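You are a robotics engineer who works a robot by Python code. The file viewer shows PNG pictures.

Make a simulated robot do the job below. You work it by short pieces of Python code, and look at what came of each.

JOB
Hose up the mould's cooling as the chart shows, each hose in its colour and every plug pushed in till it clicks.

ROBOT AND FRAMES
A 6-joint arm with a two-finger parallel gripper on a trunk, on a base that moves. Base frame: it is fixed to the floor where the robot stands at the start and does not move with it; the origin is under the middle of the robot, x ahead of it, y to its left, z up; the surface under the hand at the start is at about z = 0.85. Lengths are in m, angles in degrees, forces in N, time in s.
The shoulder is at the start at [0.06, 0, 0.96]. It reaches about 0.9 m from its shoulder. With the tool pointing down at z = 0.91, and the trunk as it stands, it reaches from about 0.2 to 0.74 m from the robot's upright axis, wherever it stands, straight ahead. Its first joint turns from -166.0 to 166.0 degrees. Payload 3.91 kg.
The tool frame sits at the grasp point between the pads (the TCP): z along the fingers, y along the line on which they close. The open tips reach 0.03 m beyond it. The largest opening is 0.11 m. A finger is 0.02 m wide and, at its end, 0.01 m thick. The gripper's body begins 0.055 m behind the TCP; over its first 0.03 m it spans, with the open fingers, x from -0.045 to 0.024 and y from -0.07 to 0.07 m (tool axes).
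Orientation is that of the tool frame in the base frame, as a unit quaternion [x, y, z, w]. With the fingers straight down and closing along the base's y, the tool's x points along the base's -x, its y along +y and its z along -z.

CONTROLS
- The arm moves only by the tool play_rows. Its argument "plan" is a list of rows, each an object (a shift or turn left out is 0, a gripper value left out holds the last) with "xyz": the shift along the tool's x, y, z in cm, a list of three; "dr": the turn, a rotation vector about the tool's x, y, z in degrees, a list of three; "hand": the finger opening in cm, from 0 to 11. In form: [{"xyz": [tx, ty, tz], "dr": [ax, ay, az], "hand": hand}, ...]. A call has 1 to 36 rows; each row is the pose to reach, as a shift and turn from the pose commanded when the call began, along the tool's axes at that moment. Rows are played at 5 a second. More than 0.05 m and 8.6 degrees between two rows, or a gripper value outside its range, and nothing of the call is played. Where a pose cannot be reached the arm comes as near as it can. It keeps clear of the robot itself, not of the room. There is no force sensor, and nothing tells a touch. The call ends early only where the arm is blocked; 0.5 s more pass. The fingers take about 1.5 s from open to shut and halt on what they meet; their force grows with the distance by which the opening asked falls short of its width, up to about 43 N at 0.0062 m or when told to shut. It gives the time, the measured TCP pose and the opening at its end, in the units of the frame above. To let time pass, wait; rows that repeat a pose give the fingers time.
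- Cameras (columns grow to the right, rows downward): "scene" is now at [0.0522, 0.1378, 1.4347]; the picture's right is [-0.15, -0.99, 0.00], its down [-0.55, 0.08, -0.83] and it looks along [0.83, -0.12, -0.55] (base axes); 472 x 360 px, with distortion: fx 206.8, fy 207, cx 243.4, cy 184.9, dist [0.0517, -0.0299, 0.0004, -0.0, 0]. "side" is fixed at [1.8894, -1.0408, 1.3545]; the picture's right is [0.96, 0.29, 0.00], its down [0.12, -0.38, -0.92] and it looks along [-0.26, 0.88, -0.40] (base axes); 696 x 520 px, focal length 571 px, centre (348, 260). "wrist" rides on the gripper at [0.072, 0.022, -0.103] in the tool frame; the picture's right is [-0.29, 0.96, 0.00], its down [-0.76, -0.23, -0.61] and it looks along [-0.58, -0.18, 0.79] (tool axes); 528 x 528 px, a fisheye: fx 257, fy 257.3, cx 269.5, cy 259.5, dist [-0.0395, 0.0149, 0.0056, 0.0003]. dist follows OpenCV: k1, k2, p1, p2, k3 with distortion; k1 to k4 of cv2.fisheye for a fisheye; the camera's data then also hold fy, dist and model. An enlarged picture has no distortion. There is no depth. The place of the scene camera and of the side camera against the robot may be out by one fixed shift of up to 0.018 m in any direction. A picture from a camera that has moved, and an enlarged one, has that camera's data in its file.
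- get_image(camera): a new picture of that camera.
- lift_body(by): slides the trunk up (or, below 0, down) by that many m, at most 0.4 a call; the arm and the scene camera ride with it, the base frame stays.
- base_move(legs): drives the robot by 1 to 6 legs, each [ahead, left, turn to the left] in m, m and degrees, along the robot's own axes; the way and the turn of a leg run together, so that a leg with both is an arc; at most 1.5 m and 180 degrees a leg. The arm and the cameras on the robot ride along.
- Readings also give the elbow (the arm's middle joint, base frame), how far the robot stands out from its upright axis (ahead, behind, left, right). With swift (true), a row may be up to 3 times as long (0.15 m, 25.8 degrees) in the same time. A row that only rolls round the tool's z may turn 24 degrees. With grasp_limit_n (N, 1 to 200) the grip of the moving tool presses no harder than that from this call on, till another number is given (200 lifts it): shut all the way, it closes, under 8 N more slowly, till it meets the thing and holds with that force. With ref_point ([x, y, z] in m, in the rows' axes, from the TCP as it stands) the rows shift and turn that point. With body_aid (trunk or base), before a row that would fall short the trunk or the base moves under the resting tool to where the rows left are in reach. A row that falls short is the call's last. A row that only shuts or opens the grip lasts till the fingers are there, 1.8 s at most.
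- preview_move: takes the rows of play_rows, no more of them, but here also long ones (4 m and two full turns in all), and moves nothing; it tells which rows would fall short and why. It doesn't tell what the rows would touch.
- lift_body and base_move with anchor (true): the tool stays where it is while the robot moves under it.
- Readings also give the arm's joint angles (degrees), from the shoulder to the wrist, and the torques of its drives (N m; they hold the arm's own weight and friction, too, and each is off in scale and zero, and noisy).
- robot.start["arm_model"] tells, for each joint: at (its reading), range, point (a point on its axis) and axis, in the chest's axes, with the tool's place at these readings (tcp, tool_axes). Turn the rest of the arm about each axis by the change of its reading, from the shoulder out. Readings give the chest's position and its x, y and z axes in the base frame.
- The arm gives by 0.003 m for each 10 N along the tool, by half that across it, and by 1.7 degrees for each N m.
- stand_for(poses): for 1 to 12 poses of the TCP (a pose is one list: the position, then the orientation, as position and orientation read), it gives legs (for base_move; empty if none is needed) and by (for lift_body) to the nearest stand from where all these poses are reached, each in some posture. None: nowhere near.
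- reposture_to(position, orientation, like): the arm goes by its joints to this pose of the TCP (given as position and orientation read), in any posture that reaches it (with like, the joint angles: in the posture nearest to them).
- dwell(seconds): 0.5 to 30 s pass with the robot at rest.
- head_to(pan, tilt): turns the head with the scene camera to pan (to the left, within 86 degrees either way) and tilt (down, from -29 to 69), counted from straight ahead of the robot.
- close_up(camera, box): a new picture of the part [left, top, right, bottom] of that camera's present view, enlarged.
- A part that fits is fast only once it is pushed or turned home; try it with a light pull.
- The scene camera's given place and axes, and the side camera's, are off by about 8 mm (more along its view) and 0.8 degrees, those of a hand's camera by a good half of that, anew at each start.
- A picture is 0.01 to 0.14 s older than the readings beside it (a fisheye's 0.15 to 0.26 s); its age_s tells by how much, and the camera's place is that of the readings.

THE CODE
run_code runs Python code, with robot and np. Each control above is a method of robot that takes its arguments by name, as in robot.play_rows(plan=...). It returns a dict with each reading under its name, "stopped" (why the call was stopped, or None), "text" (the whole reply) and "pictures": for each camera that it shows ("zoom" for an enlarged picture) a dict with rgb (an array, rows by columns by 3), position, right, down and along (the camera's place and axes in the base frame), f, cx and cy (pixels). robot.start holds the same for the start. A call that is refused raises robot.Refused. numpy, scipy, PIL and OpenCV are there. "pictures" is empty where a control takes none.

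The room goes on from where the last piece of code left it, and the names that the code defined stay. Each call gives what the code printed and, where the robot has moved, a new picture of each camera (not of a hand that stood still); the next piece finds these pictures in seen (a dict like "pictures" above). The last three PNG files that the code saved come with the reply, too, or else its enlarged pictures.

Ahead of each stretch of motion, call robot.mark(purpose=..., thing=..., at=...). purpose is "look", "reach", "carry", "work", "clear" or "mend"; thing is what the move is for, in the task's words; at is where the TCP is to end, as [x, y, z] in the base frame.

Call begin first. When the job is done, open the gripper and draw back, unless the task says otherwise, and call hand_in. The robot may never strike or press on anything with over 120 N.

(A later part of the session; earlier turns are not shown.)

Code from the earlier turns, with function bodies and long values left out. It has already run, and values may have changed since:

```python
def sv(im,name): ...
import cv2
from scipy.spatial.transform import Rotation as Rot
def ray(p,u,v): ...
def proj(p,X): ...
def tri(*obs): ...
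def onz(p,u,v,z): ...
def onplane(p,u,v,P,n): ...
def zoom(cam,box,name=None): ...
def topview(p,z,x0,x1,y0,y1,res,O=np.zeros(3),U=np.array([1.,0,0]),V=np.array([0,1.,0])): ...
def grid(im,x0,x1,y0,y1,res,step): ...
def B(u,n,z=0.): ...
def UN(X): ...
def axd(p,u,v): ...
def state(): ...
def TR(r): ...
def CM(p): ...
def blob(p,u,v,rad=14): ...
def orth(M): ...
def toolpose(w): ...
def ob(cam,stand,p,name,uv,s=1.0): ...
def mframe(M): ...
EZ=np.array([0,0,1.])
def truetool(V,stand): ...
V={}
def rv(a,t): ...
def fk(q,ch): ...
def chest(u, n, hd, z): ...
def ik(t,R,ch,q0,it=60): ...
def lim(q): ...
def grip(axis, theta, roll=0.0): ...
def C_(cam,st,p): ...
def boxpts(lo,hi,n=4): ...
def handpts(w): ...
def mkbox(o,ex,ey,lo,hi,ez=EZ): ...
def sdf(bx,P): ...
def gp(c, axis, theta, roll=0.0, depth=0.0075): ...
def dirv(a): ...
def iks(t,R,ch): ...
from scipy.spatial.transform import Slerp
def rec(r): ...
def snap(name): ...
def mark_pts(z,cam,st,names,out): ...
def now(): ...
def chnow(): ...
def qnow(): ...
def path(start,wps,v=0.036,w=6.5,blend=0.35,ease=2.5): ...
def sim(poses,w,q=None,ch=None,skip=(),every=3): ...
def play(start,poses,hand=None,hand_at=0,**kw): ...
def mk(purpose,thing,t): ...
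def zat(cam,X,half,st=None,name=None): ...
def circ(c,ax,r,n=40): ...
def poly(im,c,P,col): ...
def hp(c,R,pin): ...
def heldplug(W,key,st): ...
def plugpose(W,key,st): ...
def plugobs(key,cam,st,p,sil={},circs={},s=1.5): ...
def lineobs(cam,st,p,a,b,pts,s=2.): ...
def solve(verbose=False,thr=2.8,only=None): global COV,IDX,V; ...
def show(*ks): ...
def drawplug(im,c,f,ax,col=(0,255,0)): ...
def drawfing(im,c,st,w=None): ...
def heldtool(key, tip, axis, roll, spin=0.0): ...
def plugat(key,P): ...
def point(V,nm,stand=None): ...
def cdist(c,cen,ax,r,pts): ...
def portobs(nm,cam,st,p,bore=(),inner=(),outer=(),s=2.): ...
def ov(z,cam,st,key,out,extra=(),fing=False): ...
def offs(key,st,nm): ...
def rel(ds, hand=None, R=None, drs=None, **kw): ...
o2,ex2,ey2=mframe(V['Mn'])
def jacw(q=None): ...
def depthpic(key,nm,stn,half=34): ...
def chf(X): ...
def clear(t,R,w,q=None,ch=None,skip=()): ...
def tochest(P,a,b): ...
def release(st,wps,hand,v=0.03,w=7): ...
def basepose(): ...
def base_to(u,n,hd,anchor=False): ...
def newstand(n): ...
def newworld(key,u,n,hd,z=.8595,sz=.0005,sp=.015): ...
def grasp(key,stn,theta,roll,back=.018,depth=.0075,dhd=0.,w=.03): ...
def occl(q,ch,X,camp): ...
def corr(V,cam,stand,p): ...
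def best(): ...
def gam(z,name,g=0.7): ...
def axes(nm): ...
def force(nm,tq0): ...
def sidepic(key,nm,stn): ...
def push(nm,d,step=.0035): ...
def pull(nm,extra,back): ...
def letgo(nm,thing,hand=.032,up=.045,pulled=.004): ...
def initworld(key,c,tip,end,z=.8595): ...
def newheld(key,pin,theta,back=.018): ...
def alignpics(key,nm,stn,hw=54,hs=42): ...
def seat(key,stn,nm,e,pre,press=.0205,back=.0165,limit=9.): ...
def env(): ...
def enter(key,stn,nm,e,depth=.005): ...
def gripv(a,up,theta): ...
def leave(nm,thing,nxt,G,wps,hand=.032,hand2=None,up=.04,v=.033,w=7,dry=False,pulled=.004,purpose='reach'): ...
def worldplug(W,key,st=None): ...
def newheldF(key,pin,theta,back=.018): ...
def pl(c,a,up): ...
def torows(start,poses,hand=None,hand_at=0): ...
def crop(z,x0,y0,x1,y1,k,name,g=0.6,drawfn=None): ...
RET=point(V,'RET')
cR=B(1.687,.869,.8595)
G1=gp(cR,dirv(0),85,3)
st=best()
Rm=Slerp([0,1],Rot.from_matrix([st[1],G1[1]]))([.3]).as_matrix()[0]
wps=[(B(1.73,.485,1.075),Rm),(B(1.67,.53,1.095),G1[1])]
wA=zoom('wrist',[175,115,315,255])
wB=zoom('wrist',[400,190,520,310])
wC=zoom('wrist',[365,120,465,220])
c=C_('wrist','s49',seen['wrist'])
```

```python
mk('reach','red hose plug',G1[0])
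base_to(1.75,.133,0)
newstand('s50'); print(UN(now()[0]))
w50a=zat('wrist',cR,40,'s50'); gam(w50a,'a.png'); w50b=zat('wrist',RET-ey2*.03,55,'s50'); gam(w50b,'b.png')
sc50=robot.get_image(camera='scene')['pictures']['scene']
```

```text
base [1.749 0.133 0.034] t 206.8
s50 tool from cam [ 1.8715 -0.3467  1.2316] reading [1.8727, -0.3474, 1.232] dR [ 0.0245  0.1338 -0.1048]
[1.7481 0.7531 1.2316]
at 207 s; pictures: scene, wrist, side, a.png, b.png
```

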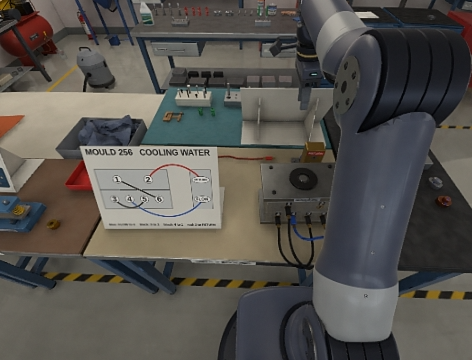

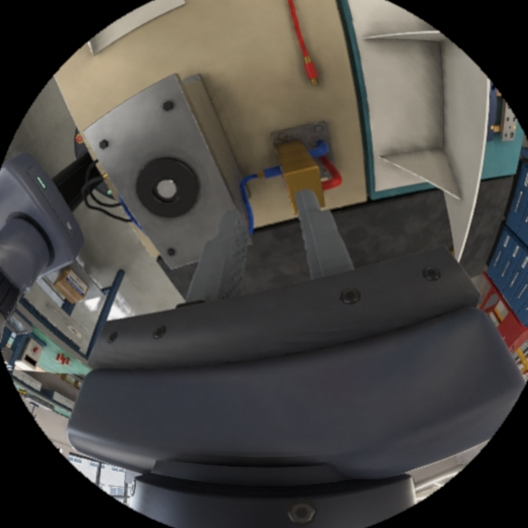

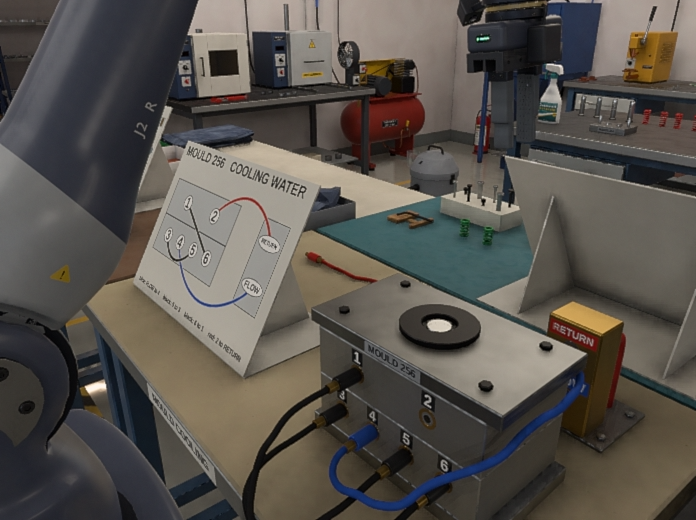

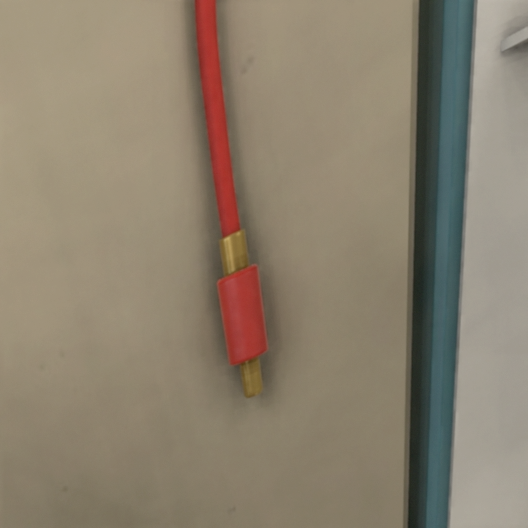

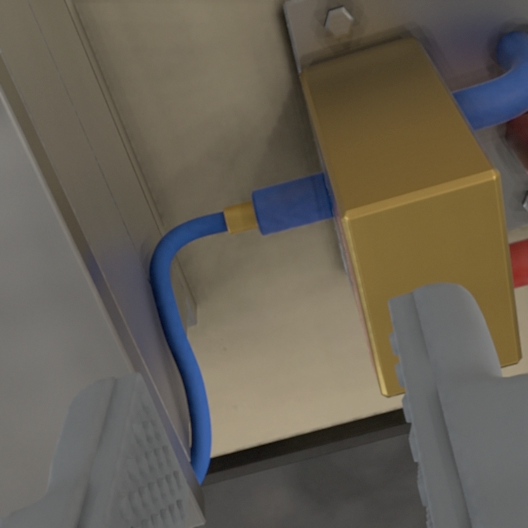

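```python
c=C_('wrist','s50',w50b); o,ex,ey=mframe(V['M'])
for px in[(160,265),(165,300),(180,345),(196,385),(201,430),(200,470)]:
    oo,d=ray(c,*px); out=[]
    for off in(.0045,.012):
        s_=((o+ey*(.149+off)-oo)@ey)/(d@ey); out.append(UN(oo+d*s_))
    print(px,out)
newworld('WR',1.705,.869,0); c=C_('wrist','s50',w50a); initworld('WR',c,(253,396),(232,234))
plugobs('WR','wrist','s50',w50a,sil={'nose':[(241,370),(244,392),(260,365),(262,390)],'sleeve':[(218,285),(227,355),(259,272),(267,345)],'fer':[(221,245),(224,270),(245,236),(248,262)]},circs={'tip':[(254,397)],'end':[(232,232)]})
solve(only=['WR']); show('WR'); ov(w50a,'wrist','s50','WR','a.png')
cs=C_('scene',None,sc50)
z=zoom('scene',[380,150,472,260],'b.png')
for px in[(425,212),(445,222)]: print(UN(onz(cs,*px,.855)))
```

```text
(160, 265) [array([1.8521, 0.6982, 0.9147]), array([1.8339, 0.7051, 0.9569])]
(165, 300) [array([1.8577, 0.6984, 0.9345]), array([1.839 , 0.7053, 0.9747])]
(180, 345) [array([1.8738, 0.699 , 0.9427]), array([1.8534, 0.7058, 0.9821])]
(196, 385) [array([1.8916, 0.6996, 0.9449]), array([1.8694, 0.7064, 0.9841])]
(201, 430) [array([1.8958, 0.6998, 0.972 ]), array([1.8732, 0.7065, 1.0084])]
(200, 470) [array([1.8929, 0.6997, 1.0028]), array([1.8706, 0.7064, 1.036 ])]
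rms 0.405
WR [1.7019 0.8731 0.8595 0.0006 0.0396] +- [0.0006 0.0003 0.0005 0.015  0.0113]
[2.2603 0.6012 0.855 ]
[2.3118 0.5606 0.855 ]
at 207 s; pictures: a.png, b.png
```

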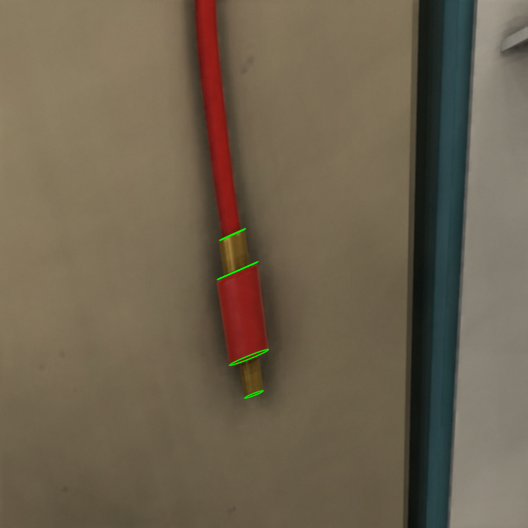

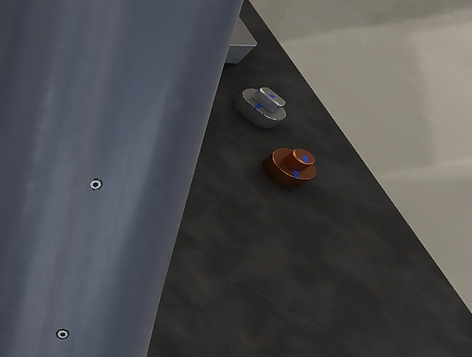

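```python
cz=C_('scene',None,z); print([UN(onz(cz,*px,.857)) for px in[(262,110),(290,168),(255,45),(225,62)]], [UN(onz(cz,*px,.85)) for px in[(245,0),(472,312)]])
f,ax=worldplug(V,'WR'); G1=gp(f-ax*.018,ax,85,2); pre=(G1[0]-G1[1][:,2]*.045,G1[1])
st=truetool(V,'s50'); ps=path(st,[(B(1.69,.85,1.02),G1[1]),pre],v=.036); sim(ps,.032,every=3)
print(robot.preview_move(plan=torows(st,ps+[G1]))['text'][:300])
```

```text
[array([2.364 , 0.7352, 0.857 ]), array([2.3514, 0.647 , 0.857 ]), array([2.4132, 0.8492, 0.857 ]), array([2.3572, 0.8169, 0.857 ])] [array([2.4533, 0.9468, 0.85  ]), array([2.4502, 0.4743, 0.85  ])]
0 [1.747  0.7559 1.2256] [-2 41 45 -5 92 91]  [(0.1737, 'ring', 'hand'), (0.1794, 'mtop', 'hand')]
3 [1.725  0.7923 1.1462] [-4 50 43 -5 85 93]  [(0.1234, 'mtop', 'hand'), (0.1257, 'ring', 'hand')]
6 [1.6991 0.835  1.0528] [-6 63 35 -5 80 95]  [(0.0855, 'teal', 'hand'), (0.1056, 'manif', 'hand')]
9 [1.6815 0.8639 0.955 ] [-7 76 26 -5 77 96]  [(0.0564, 'teal', 'hand'), (0.0733, 'table', 'hand')]
11 [1.678  0.8697 0.9276] [-8 80 22 -5 76 97]  [(0.0459, 'table', 'hand'), (0.0506, 'teal', 'hand')]
rows 12 max joint step 4.8 limit margin 20.1 worst ((0.0459, 'table', 'hand'), 11)
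every row is in reach
at 207 s; pictures: scene, wrist, side
```

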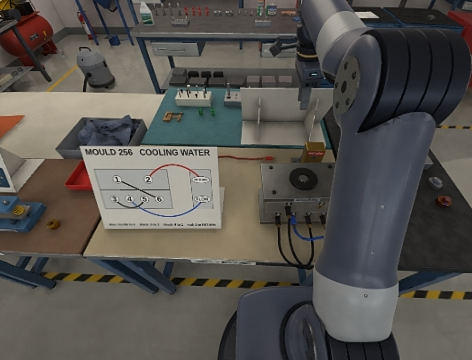

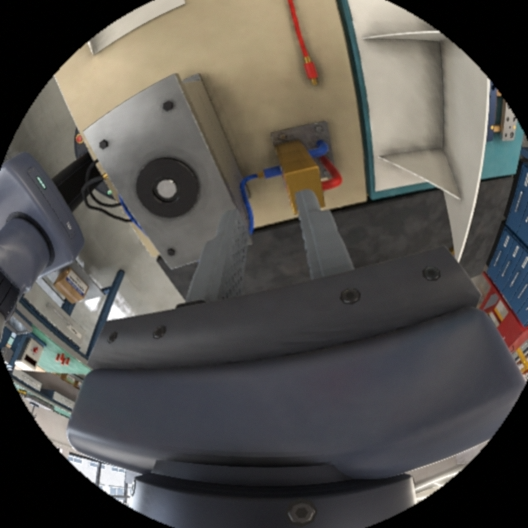

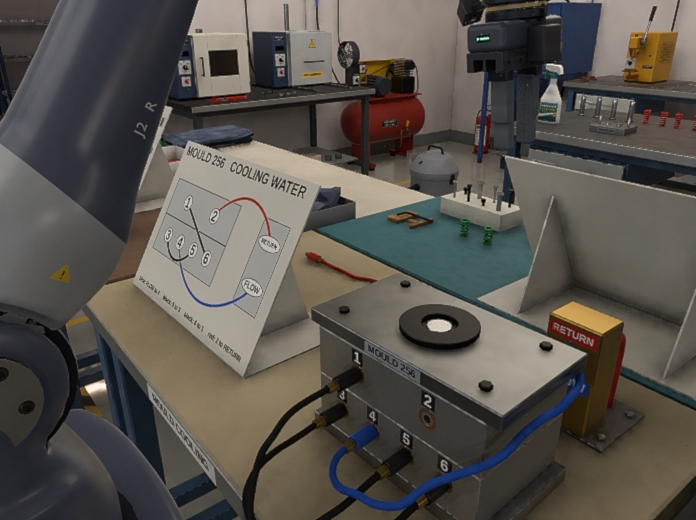

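```python
mk('reach','red hose plug',G1[0]); play(st,ps)
newstand('s51'); w51=zat('wrist',f-ax*.015,45,'s51'); ov(w51,'wrist','s51','WR','a.png',fing=True)
w51b=zat('wrist',B(1.87,.73,.95),60,'s51'); gam(w51b,'b.png')
```

```text
t 210.1 at [1.6787 0.8694 0.9284] err mm [ 0.7503 -0.3792  0.8972] deg [ 0.04 -0.28 -0.01] grip 0.0322 q [-7.6 79.3 23.5 -5.6 75.5 96.8]
s51 tool from cam [ 1.8786 -0.2114  0.9284] reading [1.8785, -0.2108, 0.9283] dR [-0.0451  0.0848 -0.0144]
at 210 s; pictures: scene, wrist, side, a.png, b.png
```

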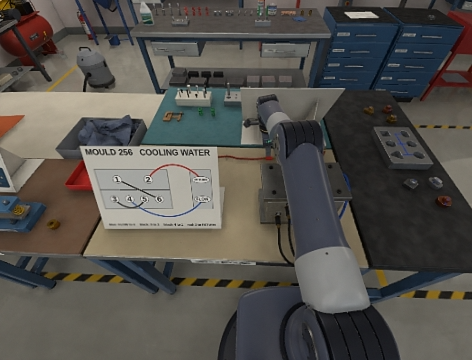

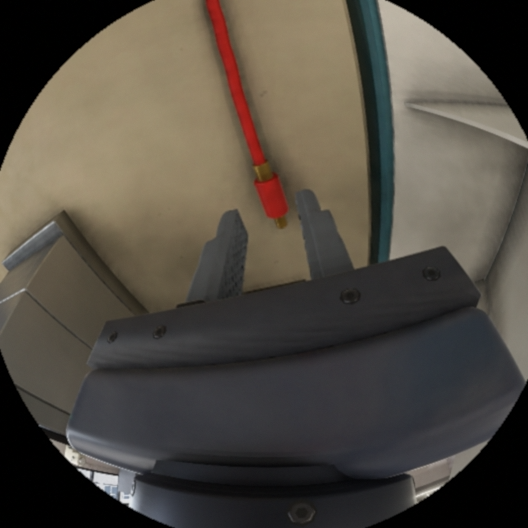

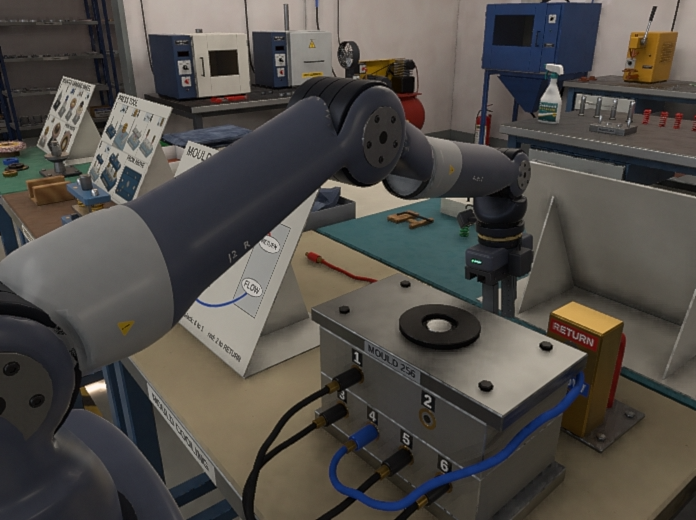

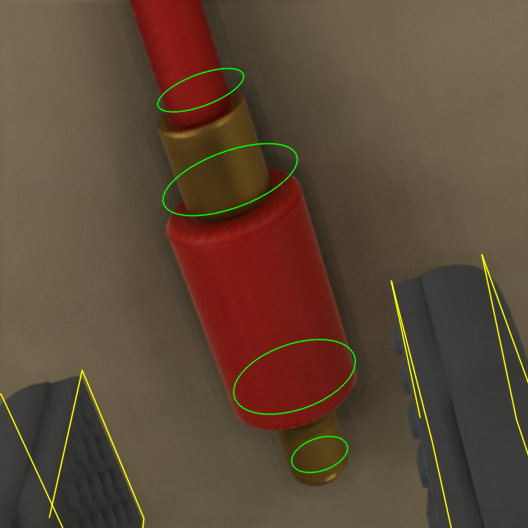

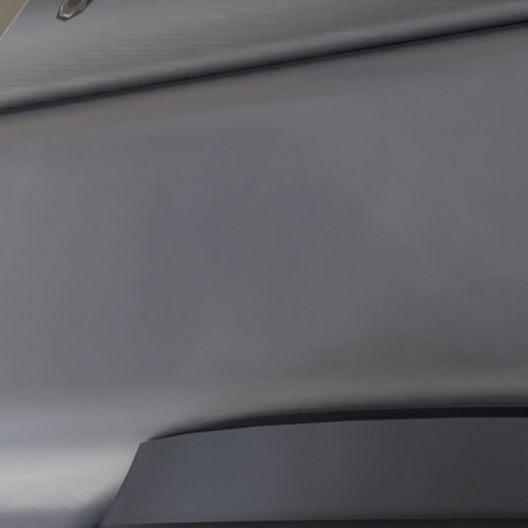

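```python
plugobs('WR','wrist','s51',w51,sil={'nose':[(280,438),(290,468),(339,425),(348,458)],'sleeve':[(168,238),(232,402),(303,195),(354,362)],'fer':[(162,140),(184,205),(246,108),(267,178)]},circs={'end':[(158,126),(185,137),(225,120),(243,98)],'fer0':[(200,221),(240,214),(266,195)],'front':[(260,428),(300,426),(345,402)],'tip':[(316,486)]})
solve(only=['WR','w_s50','w_s51']); show('WR','w_s50','w_s51'); ov(w51,'wrist','s51','WR','a.png')
cs=C_('scene',None,seen['scene']); z=zoom('scene',[330,110,472,290],'b.png')
```

```text
rms 0.51
WR [ 1.7033  0.8729  0.8597 -0.0133  0.0494] +- [0.0008 0.0007 0.0005 0.0113 0.0032]
w_s50 [ 0.0011 -0.0009  0.0001 -0.0008 -0.0018  0.0008] +- [0.0007 0.0007 0.0008 0.0013 0.0013 0.0014]
w_s51 [-0.0006  0.0009 -0.0005  0.0005 -0.0007  0.    ] +- [0.0007 0.0007 0.0006 0.0014 0.0014 0.0014]
at 210 s; pictures: a.png, b.png
```

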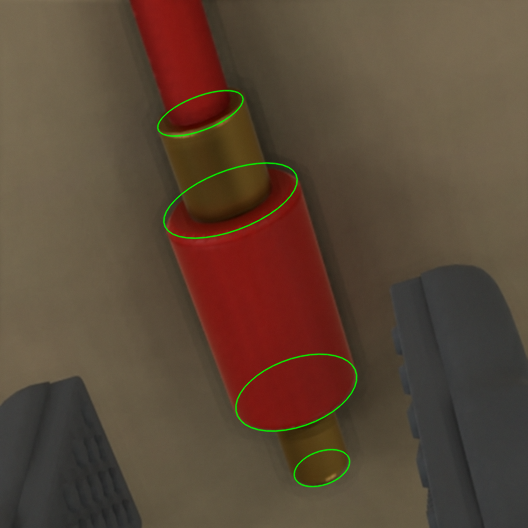

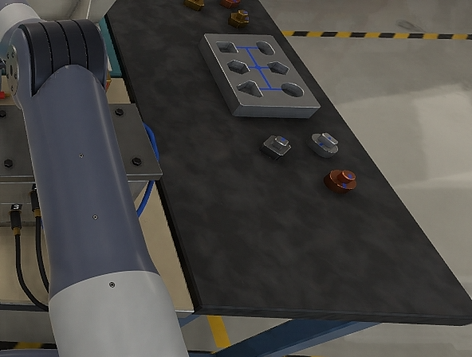

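```python
cz=C_('scene',None,z); print([UN(onz(cz,*px,.857)) for px in[(277,148),(324,146),(341,183),(235,117),(320,115),(200,310),(460,320),(135,105)]])
G1,pin=grasp('WR','s51',85,1.5,w=.032); newheld('H7',pin,85); print(pin)
newstand('s52'); f7,a7=heldplug(V,'H7','s52'); w52=zat('wrist',f7-a7*.012,55,'s52'); ov(w52,'wrist','s52','H7','a.png')
```

```text
[array([2.266 , 0.7298, 0.857 ]), array([2.3661, 0.737 , 0.857 ]), array([2.3512, 0.6447, 0.857 ]), array([2.2129, 0.8157, 0.857 ]), array([2.4029, 0.8251, 0.857 ]), array([1.9927, 0.3938, 0.857 ]), array([2.3976, 0.388 , 0.857 ]), array([2.001 , 0.8484, 0.857 ])]
rows 5 max joint step 1.8 limit margin 17.7 worst ((0.0019, 'table', 'hand'), 4)
t 212.3 grip 0.0161 err [-0.1575  0.8059 -0.3919] [-1.0692  0.6925 -1.0453] [0.08, -23.14, 0.17, -6.41, -0.06, -0.02, -0.07]
[-0.      0.      0.0233]
s52 tool from cam [ 1.8833 -0.2114  0.8821] reading [1.8841, -0.2118, 0.8828] dR [-0.1153  0.0403 -0.0458]
at 212 s; pictures: scene, wrist, side, a.png
```

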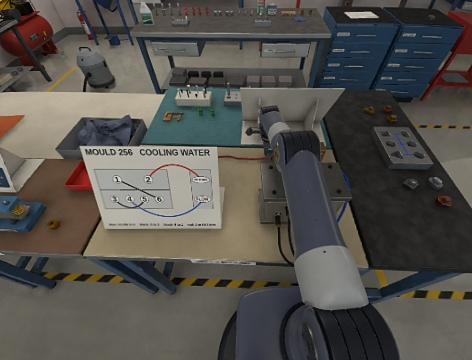

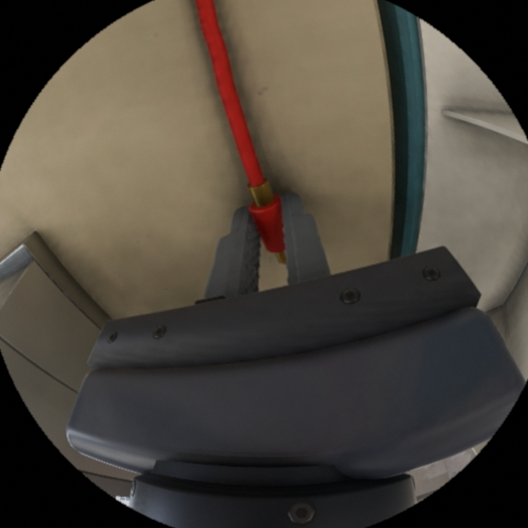

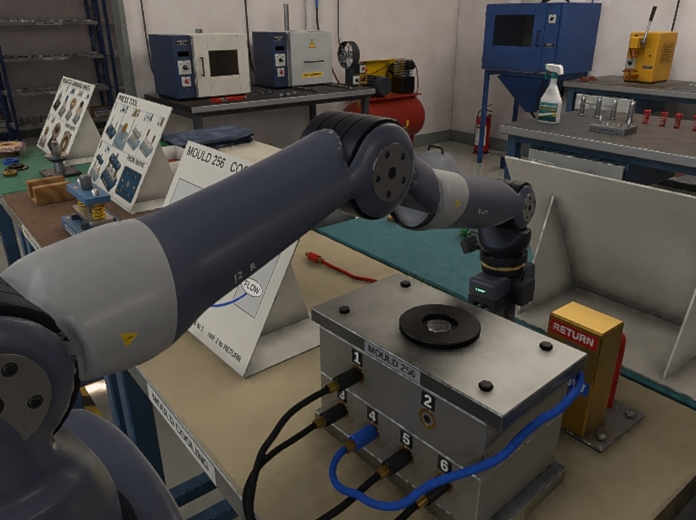

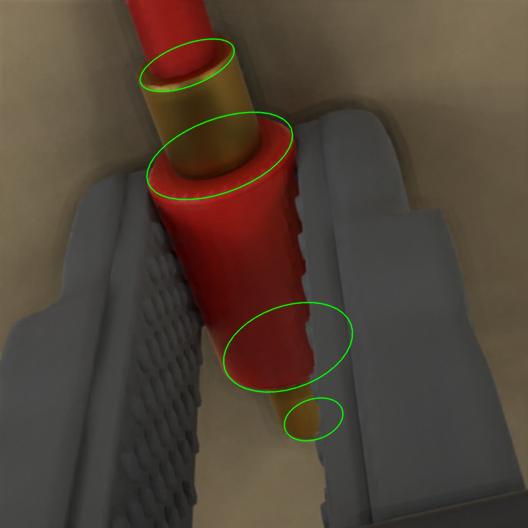

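```python
def plugends(key,P):
    a=V[key]; axt=np.array([-np.cos(a[3])*np.cos(a[4]),np.sin(a[4]),np.sin(a[3])*np.cos(a[4])])
    return P[0]+P[1]@(a[:3]+axt*V['len'][2]),P[1]@axt
ch=chnow()
def tilted(pos,az,tilt,hd):
    # tool with the plug heading hd (when upright), then leaned so that the fingers point outward along az
    R=rv(np.cross(-EZ,dirv(az)),np.radians(tilt))@grip(dirv(hd),85,0); return (pos,R)
for nm_,P in dict(a=tilted(B(1.68,.84,1.15),95,20,0),b=tilted(B(1.70,.80,1.38),95,45,10),c=tilted(B(1.72,.77,1.55),92,65,30),d=tilted(B(1.95,.68,1.55),70,60,90),e=tilted(B(2.15,.58,1.52),48,55,135),f=tilted(B(2.17,.575,1.36),46,35,145),g=tilted(B(2.08,.66,1.15),55,12,150)).items():
    s=iks(*P,ch); print(nm_,[np.round(q).astype(int).tolist() for q in s if abs(q[3])<100][:2],UN(plugends('H7',P)[1]))
```

```text
a [[-8, 48, 47, -7, 65, 101]] [ 0.9995  0.0052 -0.0298]
b [[-7, 25, 52, -8, 57, 90]] [0.987  0.1482 0.0616]
c [[-6, 17, 44, -10, 52, 70]] [0.8755 0.2291 0.4255]
d [[25, 10, 52, 7, 54, -26]] [-0.1607  0.5585  0.8138]
e [[50, 18, 42, 13, 66, -97]] [-0.722   0.6905  0.0429]
f [[51, 24, 53, 9, 69, -108]] [-0.7995  0.5939 -0.0897]
g [[37, 39, 61, 6, 68, -99]] [-0.8649  0.5016 -0.0181]
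at 212 s; pictures: none, as the robot has not moved
```

```python
import time
def rodsim(X0,ends,dtrow=.2,EI=1.2e-3,rho=.06,mp=.03,mu=.6,damp=1.0,extra=1.0,end2=None,obst=('table','mould','mtop','ring','manif','pipes','mbase','mnbase','chart','teal'),dt=4e-4):
    # X0: nodes from the held plug's ferrule end on; ends: (point, plug axis) per row; end2: fixed far plug (point, axis) or None
    X=X0.copy(); n=len(X); l=np.linalg.norm(X[1]-X[0]); l=rodsim.l; m=np.full(n,rho*l); r=np.full(n,.0045); kb=np.full(n-2,EI/l**3)
    if end2 is None: m[-3:]+=mp/3; r[-3:]=[.009,.009,.004]; kb[-3:]*=3
    E=env(); E=[E[k] for k in obst]; C=np.array([b[0] for b in E]); Rr=np.array([b[1] for b in E]); Hh=np.array([b[2] for b in E]); Vv=np.zeros_like(X); out=[]; ks=600.
    ends=list(ends)+[ends[-1]]*int(extra/dtrow); ns=int(dtrow/dt); Fs=[]
    for (p0,a0),(p1,a1) in zip(ends[:-1],ends[1:]):
        for k in range(ns):
            s=k/ns; p=p0+(p1-p0)*s; a=a0+(a1-a0)*s; X[1]=p; X[0]=p+a/np.linalg.norm(a)*l
            if end2 is not None: X[-2]=end2[0]; X[-1]=end2[0]+end2[1]*l
            D=X[1:]-X[:-1]; L=np.sqrt((D*D).sum(1)); T=D/L[:,None]; f=(ks*(L-l)+.15*((Vv[1:]-Vv[:-1])*T).sum(1))[:,None]*T; F=np.zeros_like(X); F[:-1]+=f; F[1:]-=f
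            K=(X[2:]-2*X[1:-1]+X[:-2]+.002*(Vv[2:]-2*Vv[1:-1]+Vv[:-2]))*kb[:,None]; F[2:]-=K; F[1:-1]+=2*K; F[:-2]-=K; F[:,2]-=m*9.81
            if k%5==0:
                Q=np.einsum('bnj,bjk->bnk',X[None]-C[:,None],Rr); q=np.abs(Q)-Hh[:,None]; qp=np.maximum(q,0); d=np.sqrt((qp*qp).sum(2)); dd=d+np.minimum(q.max(2),0); bi=dd.argmin(0); ii=np.arange(n)
                g=np.where(d[bi,ii,None]>1e-9,qp[bi,ii]/np.maximum(d[bi,ii,None],1e-9),np.eye(3)[q[bi,ii].argmax(1)])*np.sign(Q[bi,ii]); Nn=np.einsum('njk,nk->nj',Rr[bi],g); off=(Nn*X).sum(1)-dd[bi,ii]
            pen=np.maximum(r-((Nn*X).sum(1)-off),0); vn=(Vv*Nn).sum(1); fn=np.maximum(1500*pen-(pen>0)*.5*vn,0); F+=fn[:,None]*Nn
            Vv+=dt*(F/m[:,None]-damp*Vv); vt=Vv-(Vv*Nn).sum(1)[:,None]*Nn; sp=np.sqrt((vt*vt).sum(1))+1e-9; Vv-=vt*np.minimum(1,mu*fn*dt/m/sp)[:,None]
            Vv[:2]=0
            if end2 is not None: Vv[-2:]=0
            X+=dt*Vv
        out.append(X.copy()); Fs.append(F[:2].sum(0))
    rodsim.F=np.array(Fs); return np.array(out)
rodsim.l=.0179
def plotrod(Xs,name,every=3,ur=(1.3,2.45),nr=(.3,1.0),zr=(.8,1.65),k=600):
    Wd=int((ur[1]-ur[0])*k); H1=int((nr[1]-nr[0])*k); H2=int((zr[1]-zr[0])*k); im=np.full((H1+H2,Wd,3),255,np.uint8)
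    a=lambda p:(int((p[0]-ur[0])*k),int((nr[1]-p[1])*k)); b=lambda p:(int((p[0]-ur[0])*k),H1+int((zr[1]-p[2])*k))
    for nm,bx in env().items():
        if nm in('frame','leg'): continue
        Pc=np.array([UN(bx[0]+bx[1]@(bx[2]*np.array(s))) for s in [(i,j,l) for i in(-1,1) for j in(-1,1) for l in(-1,1)]])
        for fn in(a,b): cv2.polylines(im,[cv2.convexHull(np.array([fn(p) for p in Pc],np.int32))],True,(120,120,120),1)
    for p in[(2.266,.73),(2.366,.737),(2.351,.645)]: cv2.circle(im,a(p),int(.028*k),(0,140,0),1)
    cv2.rectangle(im,a((2.21,.815)),a((2.4,1.1)),(0,140,0),1)
    idx=list(range(0,len(Xs),every))+[len(Xs)-1]
    for i in idx:
        Pn=[UN(p) for p in Xs[i]]; col=(int(255*i/len(Xs)),0,int(255*(1-i/len(Xs))))
        for fn in(a,b): cv2.polylines(im,[np.array([fn(p) for p in Pn],np.int32)],False,col,2 if i==len(Xs)-1 else 1)
    sv(im,name)
st=truetool(V,'s52')
wps=[(st[0]+EZ*.06,st[1]),tilted(B(1.68,.85,1.15),95,18,0),tilted(B(1.68,.82,1.38),95,42,5),tilted(B(1.70,.78,1.57),92,62,25),tilted(B(1.93,.69,1.59),70,62,85),tilted(B(2.14,.585,1.53),48,55,135),tilted(B(2.16,.575,1.42),46,40,145)]
psA=path(st,wps,v=.036,w=7); print(len(psA)); sim(psA,.017,every=4)
p0,a0=plugends('H7',st); X0=np.array([p0+a0*rodsim.l]+[p0-dirv(2.5)*rodsim.l*i for i in range(28)]); X0[2:,2]=.856
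t0=time.time(); Xs=rodsim(X0,[plugends('H7',P) for P in [st]+psA],extra=2); print(time.time()-t0); plotrod(Xs,'a.png',every=2)
for i in range(0,len(Xs),3): print(i,UN(Xs[i][-1]))
```

```text
45
0 [1.683  0.8721 0.8896] [-7 85 19 -4 75 95]  [(0.0086, 'table', 'hand'), (0.0473, 'teal', 'hand')]
4 [1.682  0.8643 1.0156] [-7 68 32 -5 73 97]  [(0.0616, 'teal', 'hand'), (0.1124, 'mtop', 'hand')]
8 [1.6802 0.8487 1.1571] [-8 50 42 -6 69 99]  [(0.1089, 'teal', 'hand'), (0.1745, 'manif', 'hand')]
12 [1.68   0.8306 1.2984] [-9 37 45 -8 66 98]  [(0.1883, 'teal', 'hand'), (0.2623, 'chart', 'hand')]
16 [1.6862 0.8077 1.4385] [ -9  28  40 -11  64  91]  [(0.2866, 'table', 'upper'), (0.3035, 'mtop', 'upper')]
20 [1.7113 0.7778 1.5579] [ -7  23  32 -12  64  72]  [(0.2866, 'table', 'upper'), (0.3035, 'mtop', 'upper')]
24 [1.7908 0.7445 1.5779] [ 2 18 35 -8 64 40]  [(0.2866, 'table', 'upper'), (0.3035, 'mtop', 'upper')]
28 [1.8771 0.7106 1.585 ] [13 14 40 -3 62  6]  [(0.2867, 'table', 'upper'), (0.3035, 'mtop', 'upper')]
32 [1.9658 0.6716 1.5781] [ 27  13  42   6  62 -31]  [(0.2867, 'table', 'upper'), (0.3035, 'mtop', 'upper')]
36 [2.0574 0.6263 1.5536] [ 39  15  40  11  68 -66]  [(0.2867, 'table', 'upper'), (0.3035, 'mtop', 'upper')]
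40 [2.1407 0.5846 1.5128] [ 49  19  41  12  68 -97]  [(0.2867, 'table', 'upper'), (0.3035, 'mtop', 'upper')]
44 [2.16  0.575 1.42 ] [  50   22   48    9   72 -107]  [(0.2867, 'table', 'upper'), (0.3035, 'mtop', 'upper')]
rows 45 max joint step 9.4 limit margin 16.9 worst ((0.0086, 'table', 'hand'), 0)
code133:12: RuntimeWarning: overflow encountered in multiply
  D=X[1:]-X[:-1]; L=np.sqrt((D*D).sum(1)); T=D/L[:,None]; f=(ks*(L-l)+.15*((Vv[1:]-Vv[:-1])*T).sum(1))[:,None]*T; F=np.zeros_like(X); F[:-1]+=f; F[1:]-=f
code133:12: RuntimeWarning: invalid value encountered in multiply
  D=X[1:]-X[:-1]; L=np.sqrt((D*D).sum(1)); T=D/L[:,None]; f=(ks*(L-l)+.15*((Vv[1:]-Vv[:-1])*T).sum(1))[:,None]*T; F=np.zeros_like(X); F[:-1]+=f; F[1:]-=f
numpy/_core/_methods.py:51: RuntimeWarning: overflow encountered in reduce
  return umr_sum(a, axis, dtype, out, keepdims, initial, where)
code133:18: RuntimeWarning: overflow encountered in multiply
  Vv+=dt*(F/m[:,None]-damp*Vv); vt=Vv-(Vv*Nn).sum(1)[:,None]*Nn; sp=np.sqrt((vt*vt).sum(1))+1e-9; Vv-=vt*np.minimum(1,mu*fn*dt/m/sp)[:,None]
5.176912546157837
Traceback (most recent call last):
  File "code133", line 43, in <module>
    t0=time.time(); Xs=rodsim(X0,[plugends('H7',P) for P in [st]+psA],extra=2); print(time.time()-t0); plotrod(Xs,'a.png',every=2)
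                                                                                                       ~~~~~~~^^^^^^^^^^^^^^^^^^^^
  File "code133", line 37, in plotrod
    for fn in(a,b): cv2.polylines(im,[np.array([fn(p) for p in Pn],np.int32)],False,col,2 if i==len(Xs)-1 else 1)
                                                ~~^^^
  File "code133", line 27, in <lambda>
    a=lambda p:(int((p[0]-ur[0])*k),int((nr[1]-p[1])*k)); b=lambda p:(int((p[0]-ur[0])*k),H1+int((zr[1]-p[2])*k))
                ~~~^^^^^^^^^^^^^^^^
ValueError: cannot convert float NaN to integer
at 212 s; pictures: none, as the robot has not moved
```

```python
t0=time.time(); Xs=rodsim(X0,[plugends('H7',P) for P in [st]+psA],extra=2,dt=1.6e-4); print(time.time()-t0); plotrod(Xs,'a.png',every=2)
for i in range(0,len(Xs),3): print(i,UN(Xs[i][-1]))
```

```text
10.422281503677368
0 [1.1795 0.8505 0.8587]
3 [1.1815 0.8507 0.8585]
6 [1.2195 0.8521 0.8549]
9 [1.2933 0.8531 0.8538]
12 [1.4191 0.8496 0.8539]
15 [1.7013 0.8218 0.9062]
18 [1.5578 0.8007 1.0107]
21 [1.6911 0.7768 1.0543]
24 [1.7279 0.7406 1.0556]
27 [1.8401 0.7138 1.0535]
30 [1.9204 0.6796 1.054 ]
33 [2.009  0.6413 1.0486]
36 [2.1028 0.595  1.0392]
39 [2.1813 0.5557 1.0311]
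42 [2.245  0.5317 0.9547]
45 [2.2246 0.5417 0.925 ]
48 [2.2438 0.5326 0.9256]
51 [2.2283 0.5401 0.9243]
54 [2.2401 0.5344 0.9257]
at 212 s; pictures: a.png
```

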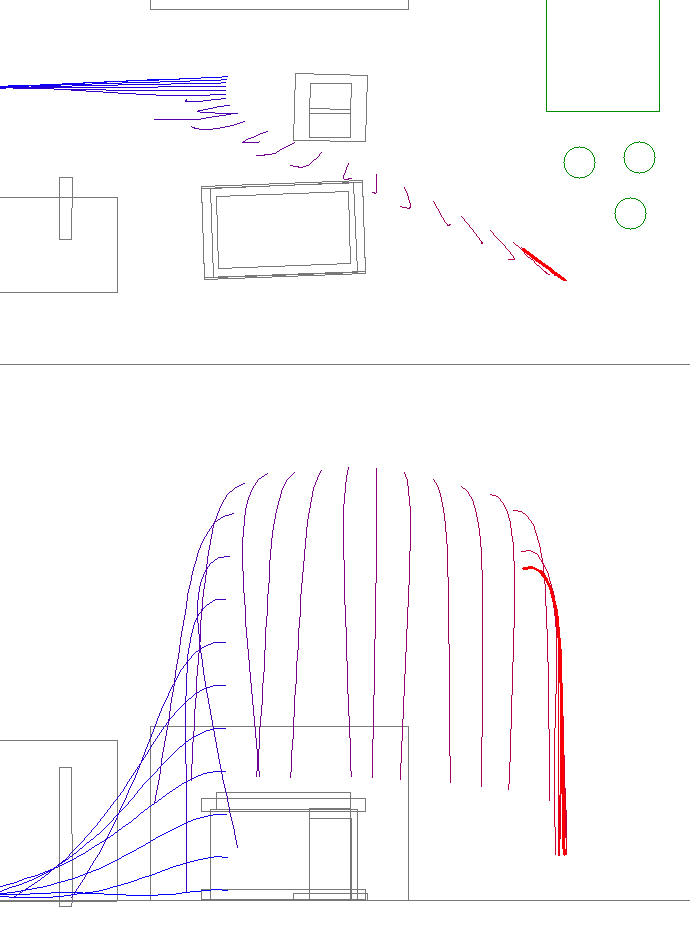

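```python
def vpath(start,wps,vs,w=7,**kw):
    # like path, with a speed for each stretch
    P=[start]+list(wps); fine=path(start,wps,v=.004,w=w*.004/max(vs),ease=.01); F=[start]+fine
    seg=np.r_[0,np.cumsum([np.linalg.norm(b[0]-a[0]) for a,b in zip(P[:-1],P[1:])])]; d=np.array([np.linalg.norm(b[0]-a[0]) for a,b in zip(F[:-1],F[1:])]); s=np.r_[0,np.cumsum(d)]; s*=seg[-1]/s[-1]
    v=np.interp((s[1:]+s[:-1])/2,(seg[1:]+seg[:-1])/2,vs); ang=np.array([np.degrees(Rot.from_matrix(b[1]@a[1].T).magnitude()) for a,b in zip(F[:-1],F[1:])])
    S=np.r_[0,np.cumsum(np.maximum(np.maximum(d/v,ang/w),1e-6))]; e=kw.get('ease',2.5); n=int(np.ceil(S[-1]+e)); tt=np.linspace(0,n,400); vel=np.minimum(1,np.minimum(tt,n-tt)/e); cs=np.r_[0,np.cumsum((vel[1:]+vel[:-1])/2)]; cs*=S[-1]/cs[-1]
    x=np.clip(np.interp(np.arange(1,n+1),tt,cs),0,S[-1]); T=np.array([p[0] for p in F]); Rs=Slerp(S,Rot.from_matrix([p[1] for p in F]))(x).as_matrix()
    return [(np.array([np.interp(xx,S,T[:,i]) for i in range(3)]),R) for xx,R in zip(x,Rs)]
wps=[(st[0]+EZ*.06,st[1]),tilted(B(1.655,.85,1.15),95,18,0),tilted(B(1.64,.835,1.27),97,30,0),tilted(B(1.645,.82,1.38),97,42,5),tilted(B(1.70,.78,1.58),92,62,25)]
psA=vpath(st,wps,[.035,.04,.022,.016,.032]); print(len(psA)); sim(psA,.017,every=5)
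Xs=rodsim(X0,[plugends('H7',P) for P in [st]+psA],extra=1,dt=1.6e-4); plotrod(Xs,'a.png',every=2)
for i in range(12,len(Xs),2): print(i,UN(Xs[i][-1]))
print(robot.preview_move(plan=torows(st,psA))['text'][:300])
```

```text
29
0 [1.683  0.8721 0.8895] [-7 85 19 -4 75 95]  [(0.0085, 'table', 'hand'), (0.0473, 'teal', 'hand')]
5 [1.6676 0.8599 1.0568] [-9 62 36 -5 72 99]  [(0.07, 'teal', 'hand'), (0.1258, 'mtop', 'hand')]
10 [1.6482 0.8432 1.2042] [-11  47  42  -7  70 103]  [(0.1208, 'teal', 'hand'), (0.1937, 'chart', 'hand')]
15 [1.6415 0.8308 1.3011] [-12  38  42  -9  68 103]  [(0.1904, 'teal', 'hand'), (0.2433, 'chart', 'hand')]
20 [1.6492 0.8174 1.3916] [-12  32  40 -10  66  98]  [(0.2698, 'teal', 'hand'), (0.2866, 'table', 'upper')]
25 [1.6855 0.7906 1.5271] [-10  26  32 -13  65  82]  [(0.2866, 'table', 'upper'), (0.3035, 'mtop', 'upper')]
28 [1.7  0.78 1.58] [ -8  25  26 -11  66  75]  [(0.2866, 'table', 'upper'), (0.3035, 'mtop', 'upper')]
rows 29 max joint step 5.9 limit margin 16.9 worst ((0.0085, 'table', 'hand'), 0)
12 [1.3106 0.8521 0.8539]
14 [1.3608 0.8508 0.8539]
16 [1.4262 0.8473 0.8539]
18 [1.5312 0.8381 0.8545]
20 [1.629 0.822 0.892]
22 [1.5598 0.8159 0.9395]
24 [1.5746 0.8073 0.9947]
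26 [1.6576 0.7889 1.0479]
28 [1.6395 0.7796 1.0707]
30 [1.6139 0.7866 1.0748]
32 [1.6443 0.7885 1.0714]
every row is in reach
at 212 s; pictures: scene, wrist, side, a.png
```

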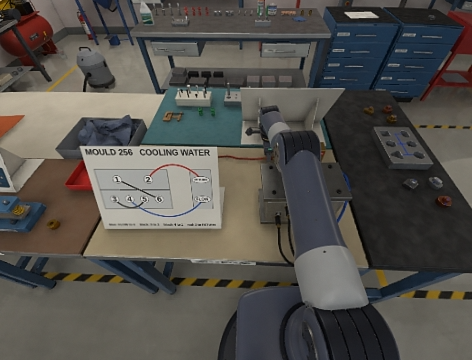

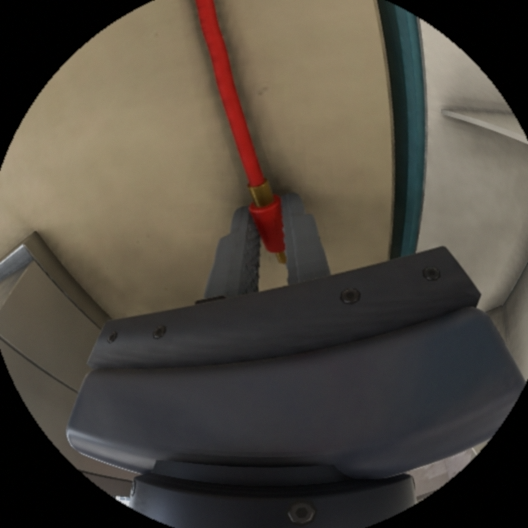

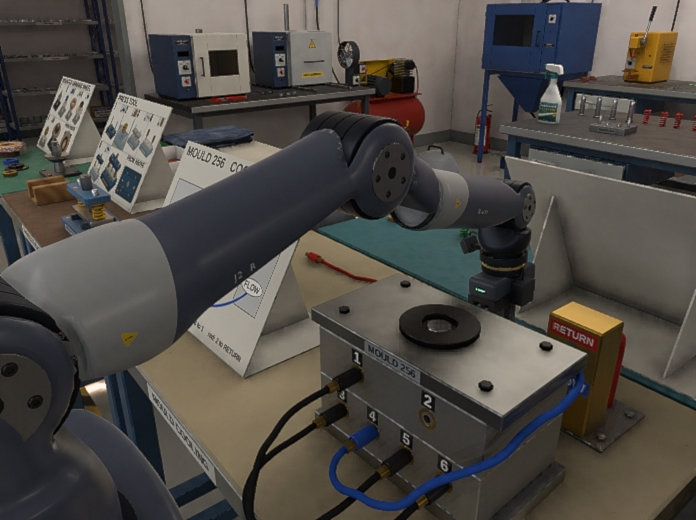

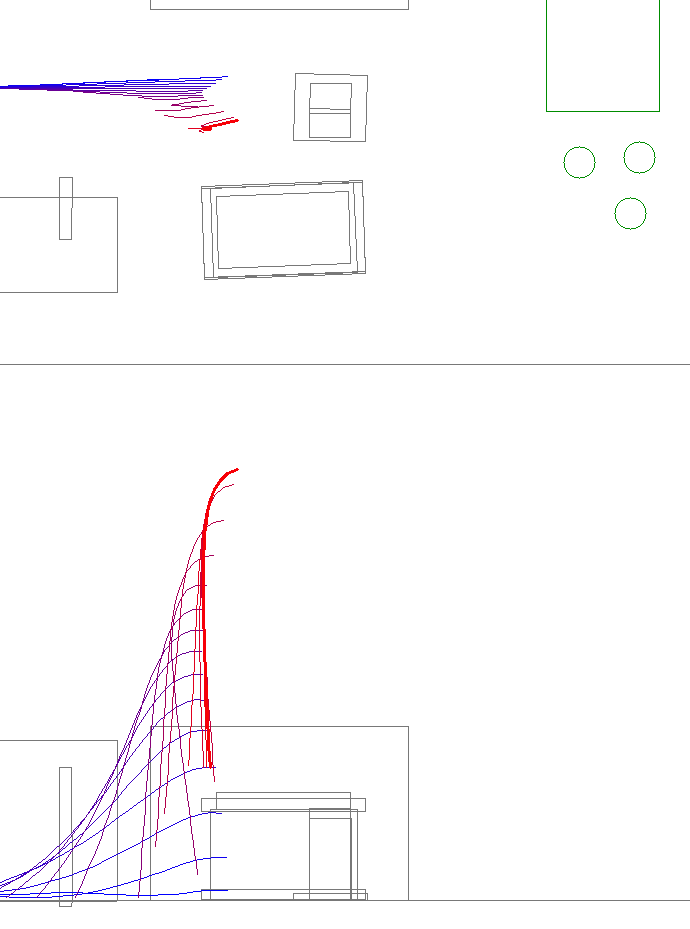

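```python
mk('carry','red plug to RETURN',RET-ey2*.02+EZ*.023); play(st,psA); XsA=Xs
```

```text
t 218.8 at [1.6992 0.7758 1.5812] err mm [-0.8024 -4.2242  1.2461] deg [0.04 0.03 0.25] grip 0.0161 q [ -8.3  24.   27.5 -11.2  65.1  74.3]
at 219 s; pictures: scene, wrist, side
```

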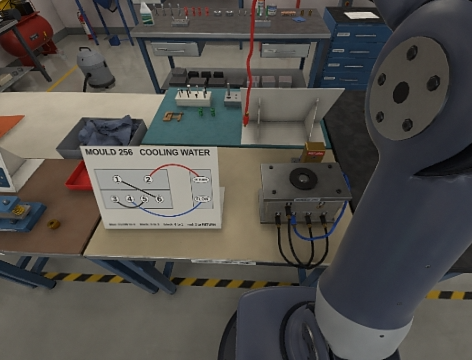

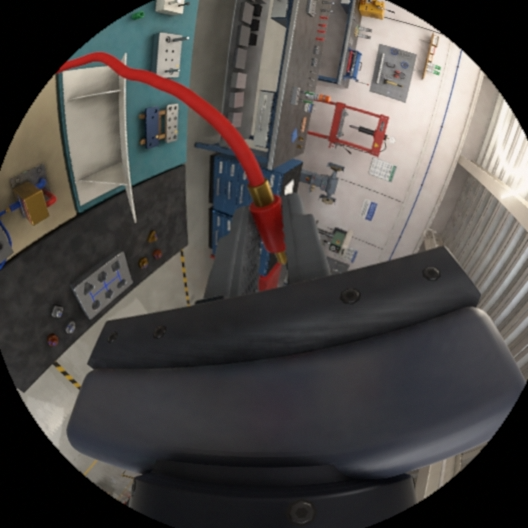

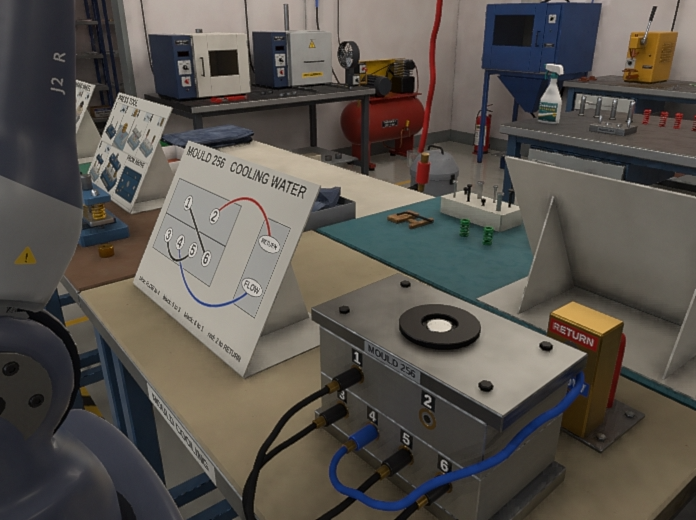

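```python
za=zoom('scene',[215,95,281,145],'a.png'); zb=zoom('side',[380,130,480,205],'b.png')
cs=C_('scene',None,seen['scene']); cd=C_('side',None,seen['side'])
X,e_=tri((cs,246,128),(cd,420,194)); print(UN(X),e_, UN(now()[0]))
for a_,b_ in[((251,60),(434,50)),((252,20),(440,0))]: 
    X,e_=tri((cs,*a_),(cd,*b_)); print(UN(X),e_)
```

```text
[1.5839 0.7775 1.1007] [0.0006 0.0006] [1.6991 0.7759 1.5812]
[1.5944 0.7868 1.3039] [0.0072 0.0072]
[1.5919 0.8015 1.3745] [0.0183 0.0183]
at 223 s; pictures: a.png, b.png
```

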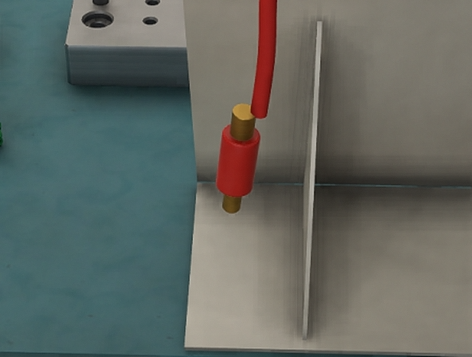

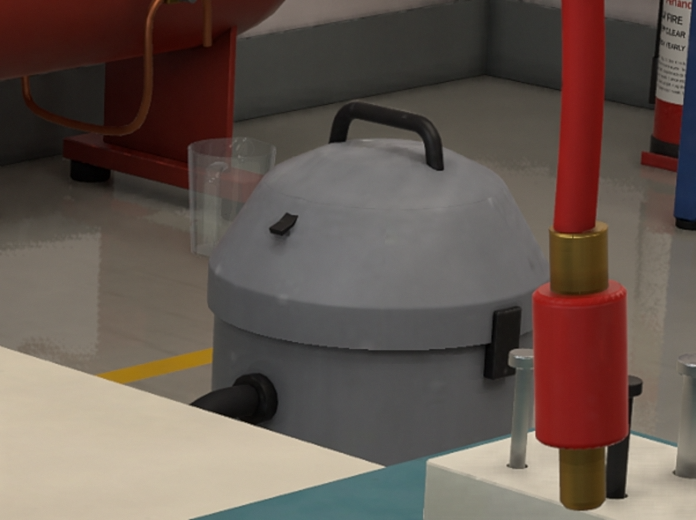

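```python
st=best()
def hangX(P,n=29):
    p0,a0=plugends('H7',P); X=[p0+a0*rodsim.l,p0]; d=-a0
    for i in range(n-2):
        d=d*.78-EZ*.22; d/=np.linalg.norm(d); X.append(X[-1]+d*rodsim.l)
    return np.array(X)
rodsim.l=.0178
for EI in(2e-3,3e-3):
    Xs=rodsim(hangX(st),[plugends('H7',st)]*2,EI=EI,damp=8,extra=2,dt=1.2e-4); print(EI,UN(Xs[-1][-1]))
for i in range(3):
    a_=robot.get_image(camera='scene')['pictures']['scene']; b_=robot.get_image(camera='side')['pictures']['side']
    def tailpx(p,box):
        x0,y0,x1,y1=box; im=p['rgb'][y0:y1,x0:x1].astype(int); m=(im[...,0]>90)&(im[...,0]>2.2*im[...,1])&(im[...,0]>2.2*im[...,2]); ys,xs=np.nonzero(m); k=ys>=ys.max()-2; return x0+xs[k].mean(),y0+ys.max()
    pa,pb=tailpx(a_,(235,100,275,140)),tailpx(b_,(405,160,475,200)); print(pa,pb,UN(tri((C_('scene',None,a_),*pa),(C_('side',None,b_),*pb))[0]))
```

```text
0.002 [1.6171 0.7776 1.0818]
0.003 [nan nan nan]
(np.float64(261.1111111111111), np.int64(123)) (np.float64(440.0), np.int64(188)) [1.6336 0.7667 1.1253]
(np.float64(246.5), np.int64(123)) (np.float64(425.0), np.int64(182)) [1.5857 0.7844 1.1171]
(np.float64(256.27272727272725), np.int64(123)) (np.float64(449.875), np.int64(190)) [1.6203 0.7982 1.109 ]
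at 230 s; pictures: none, as the robot has not moved
```

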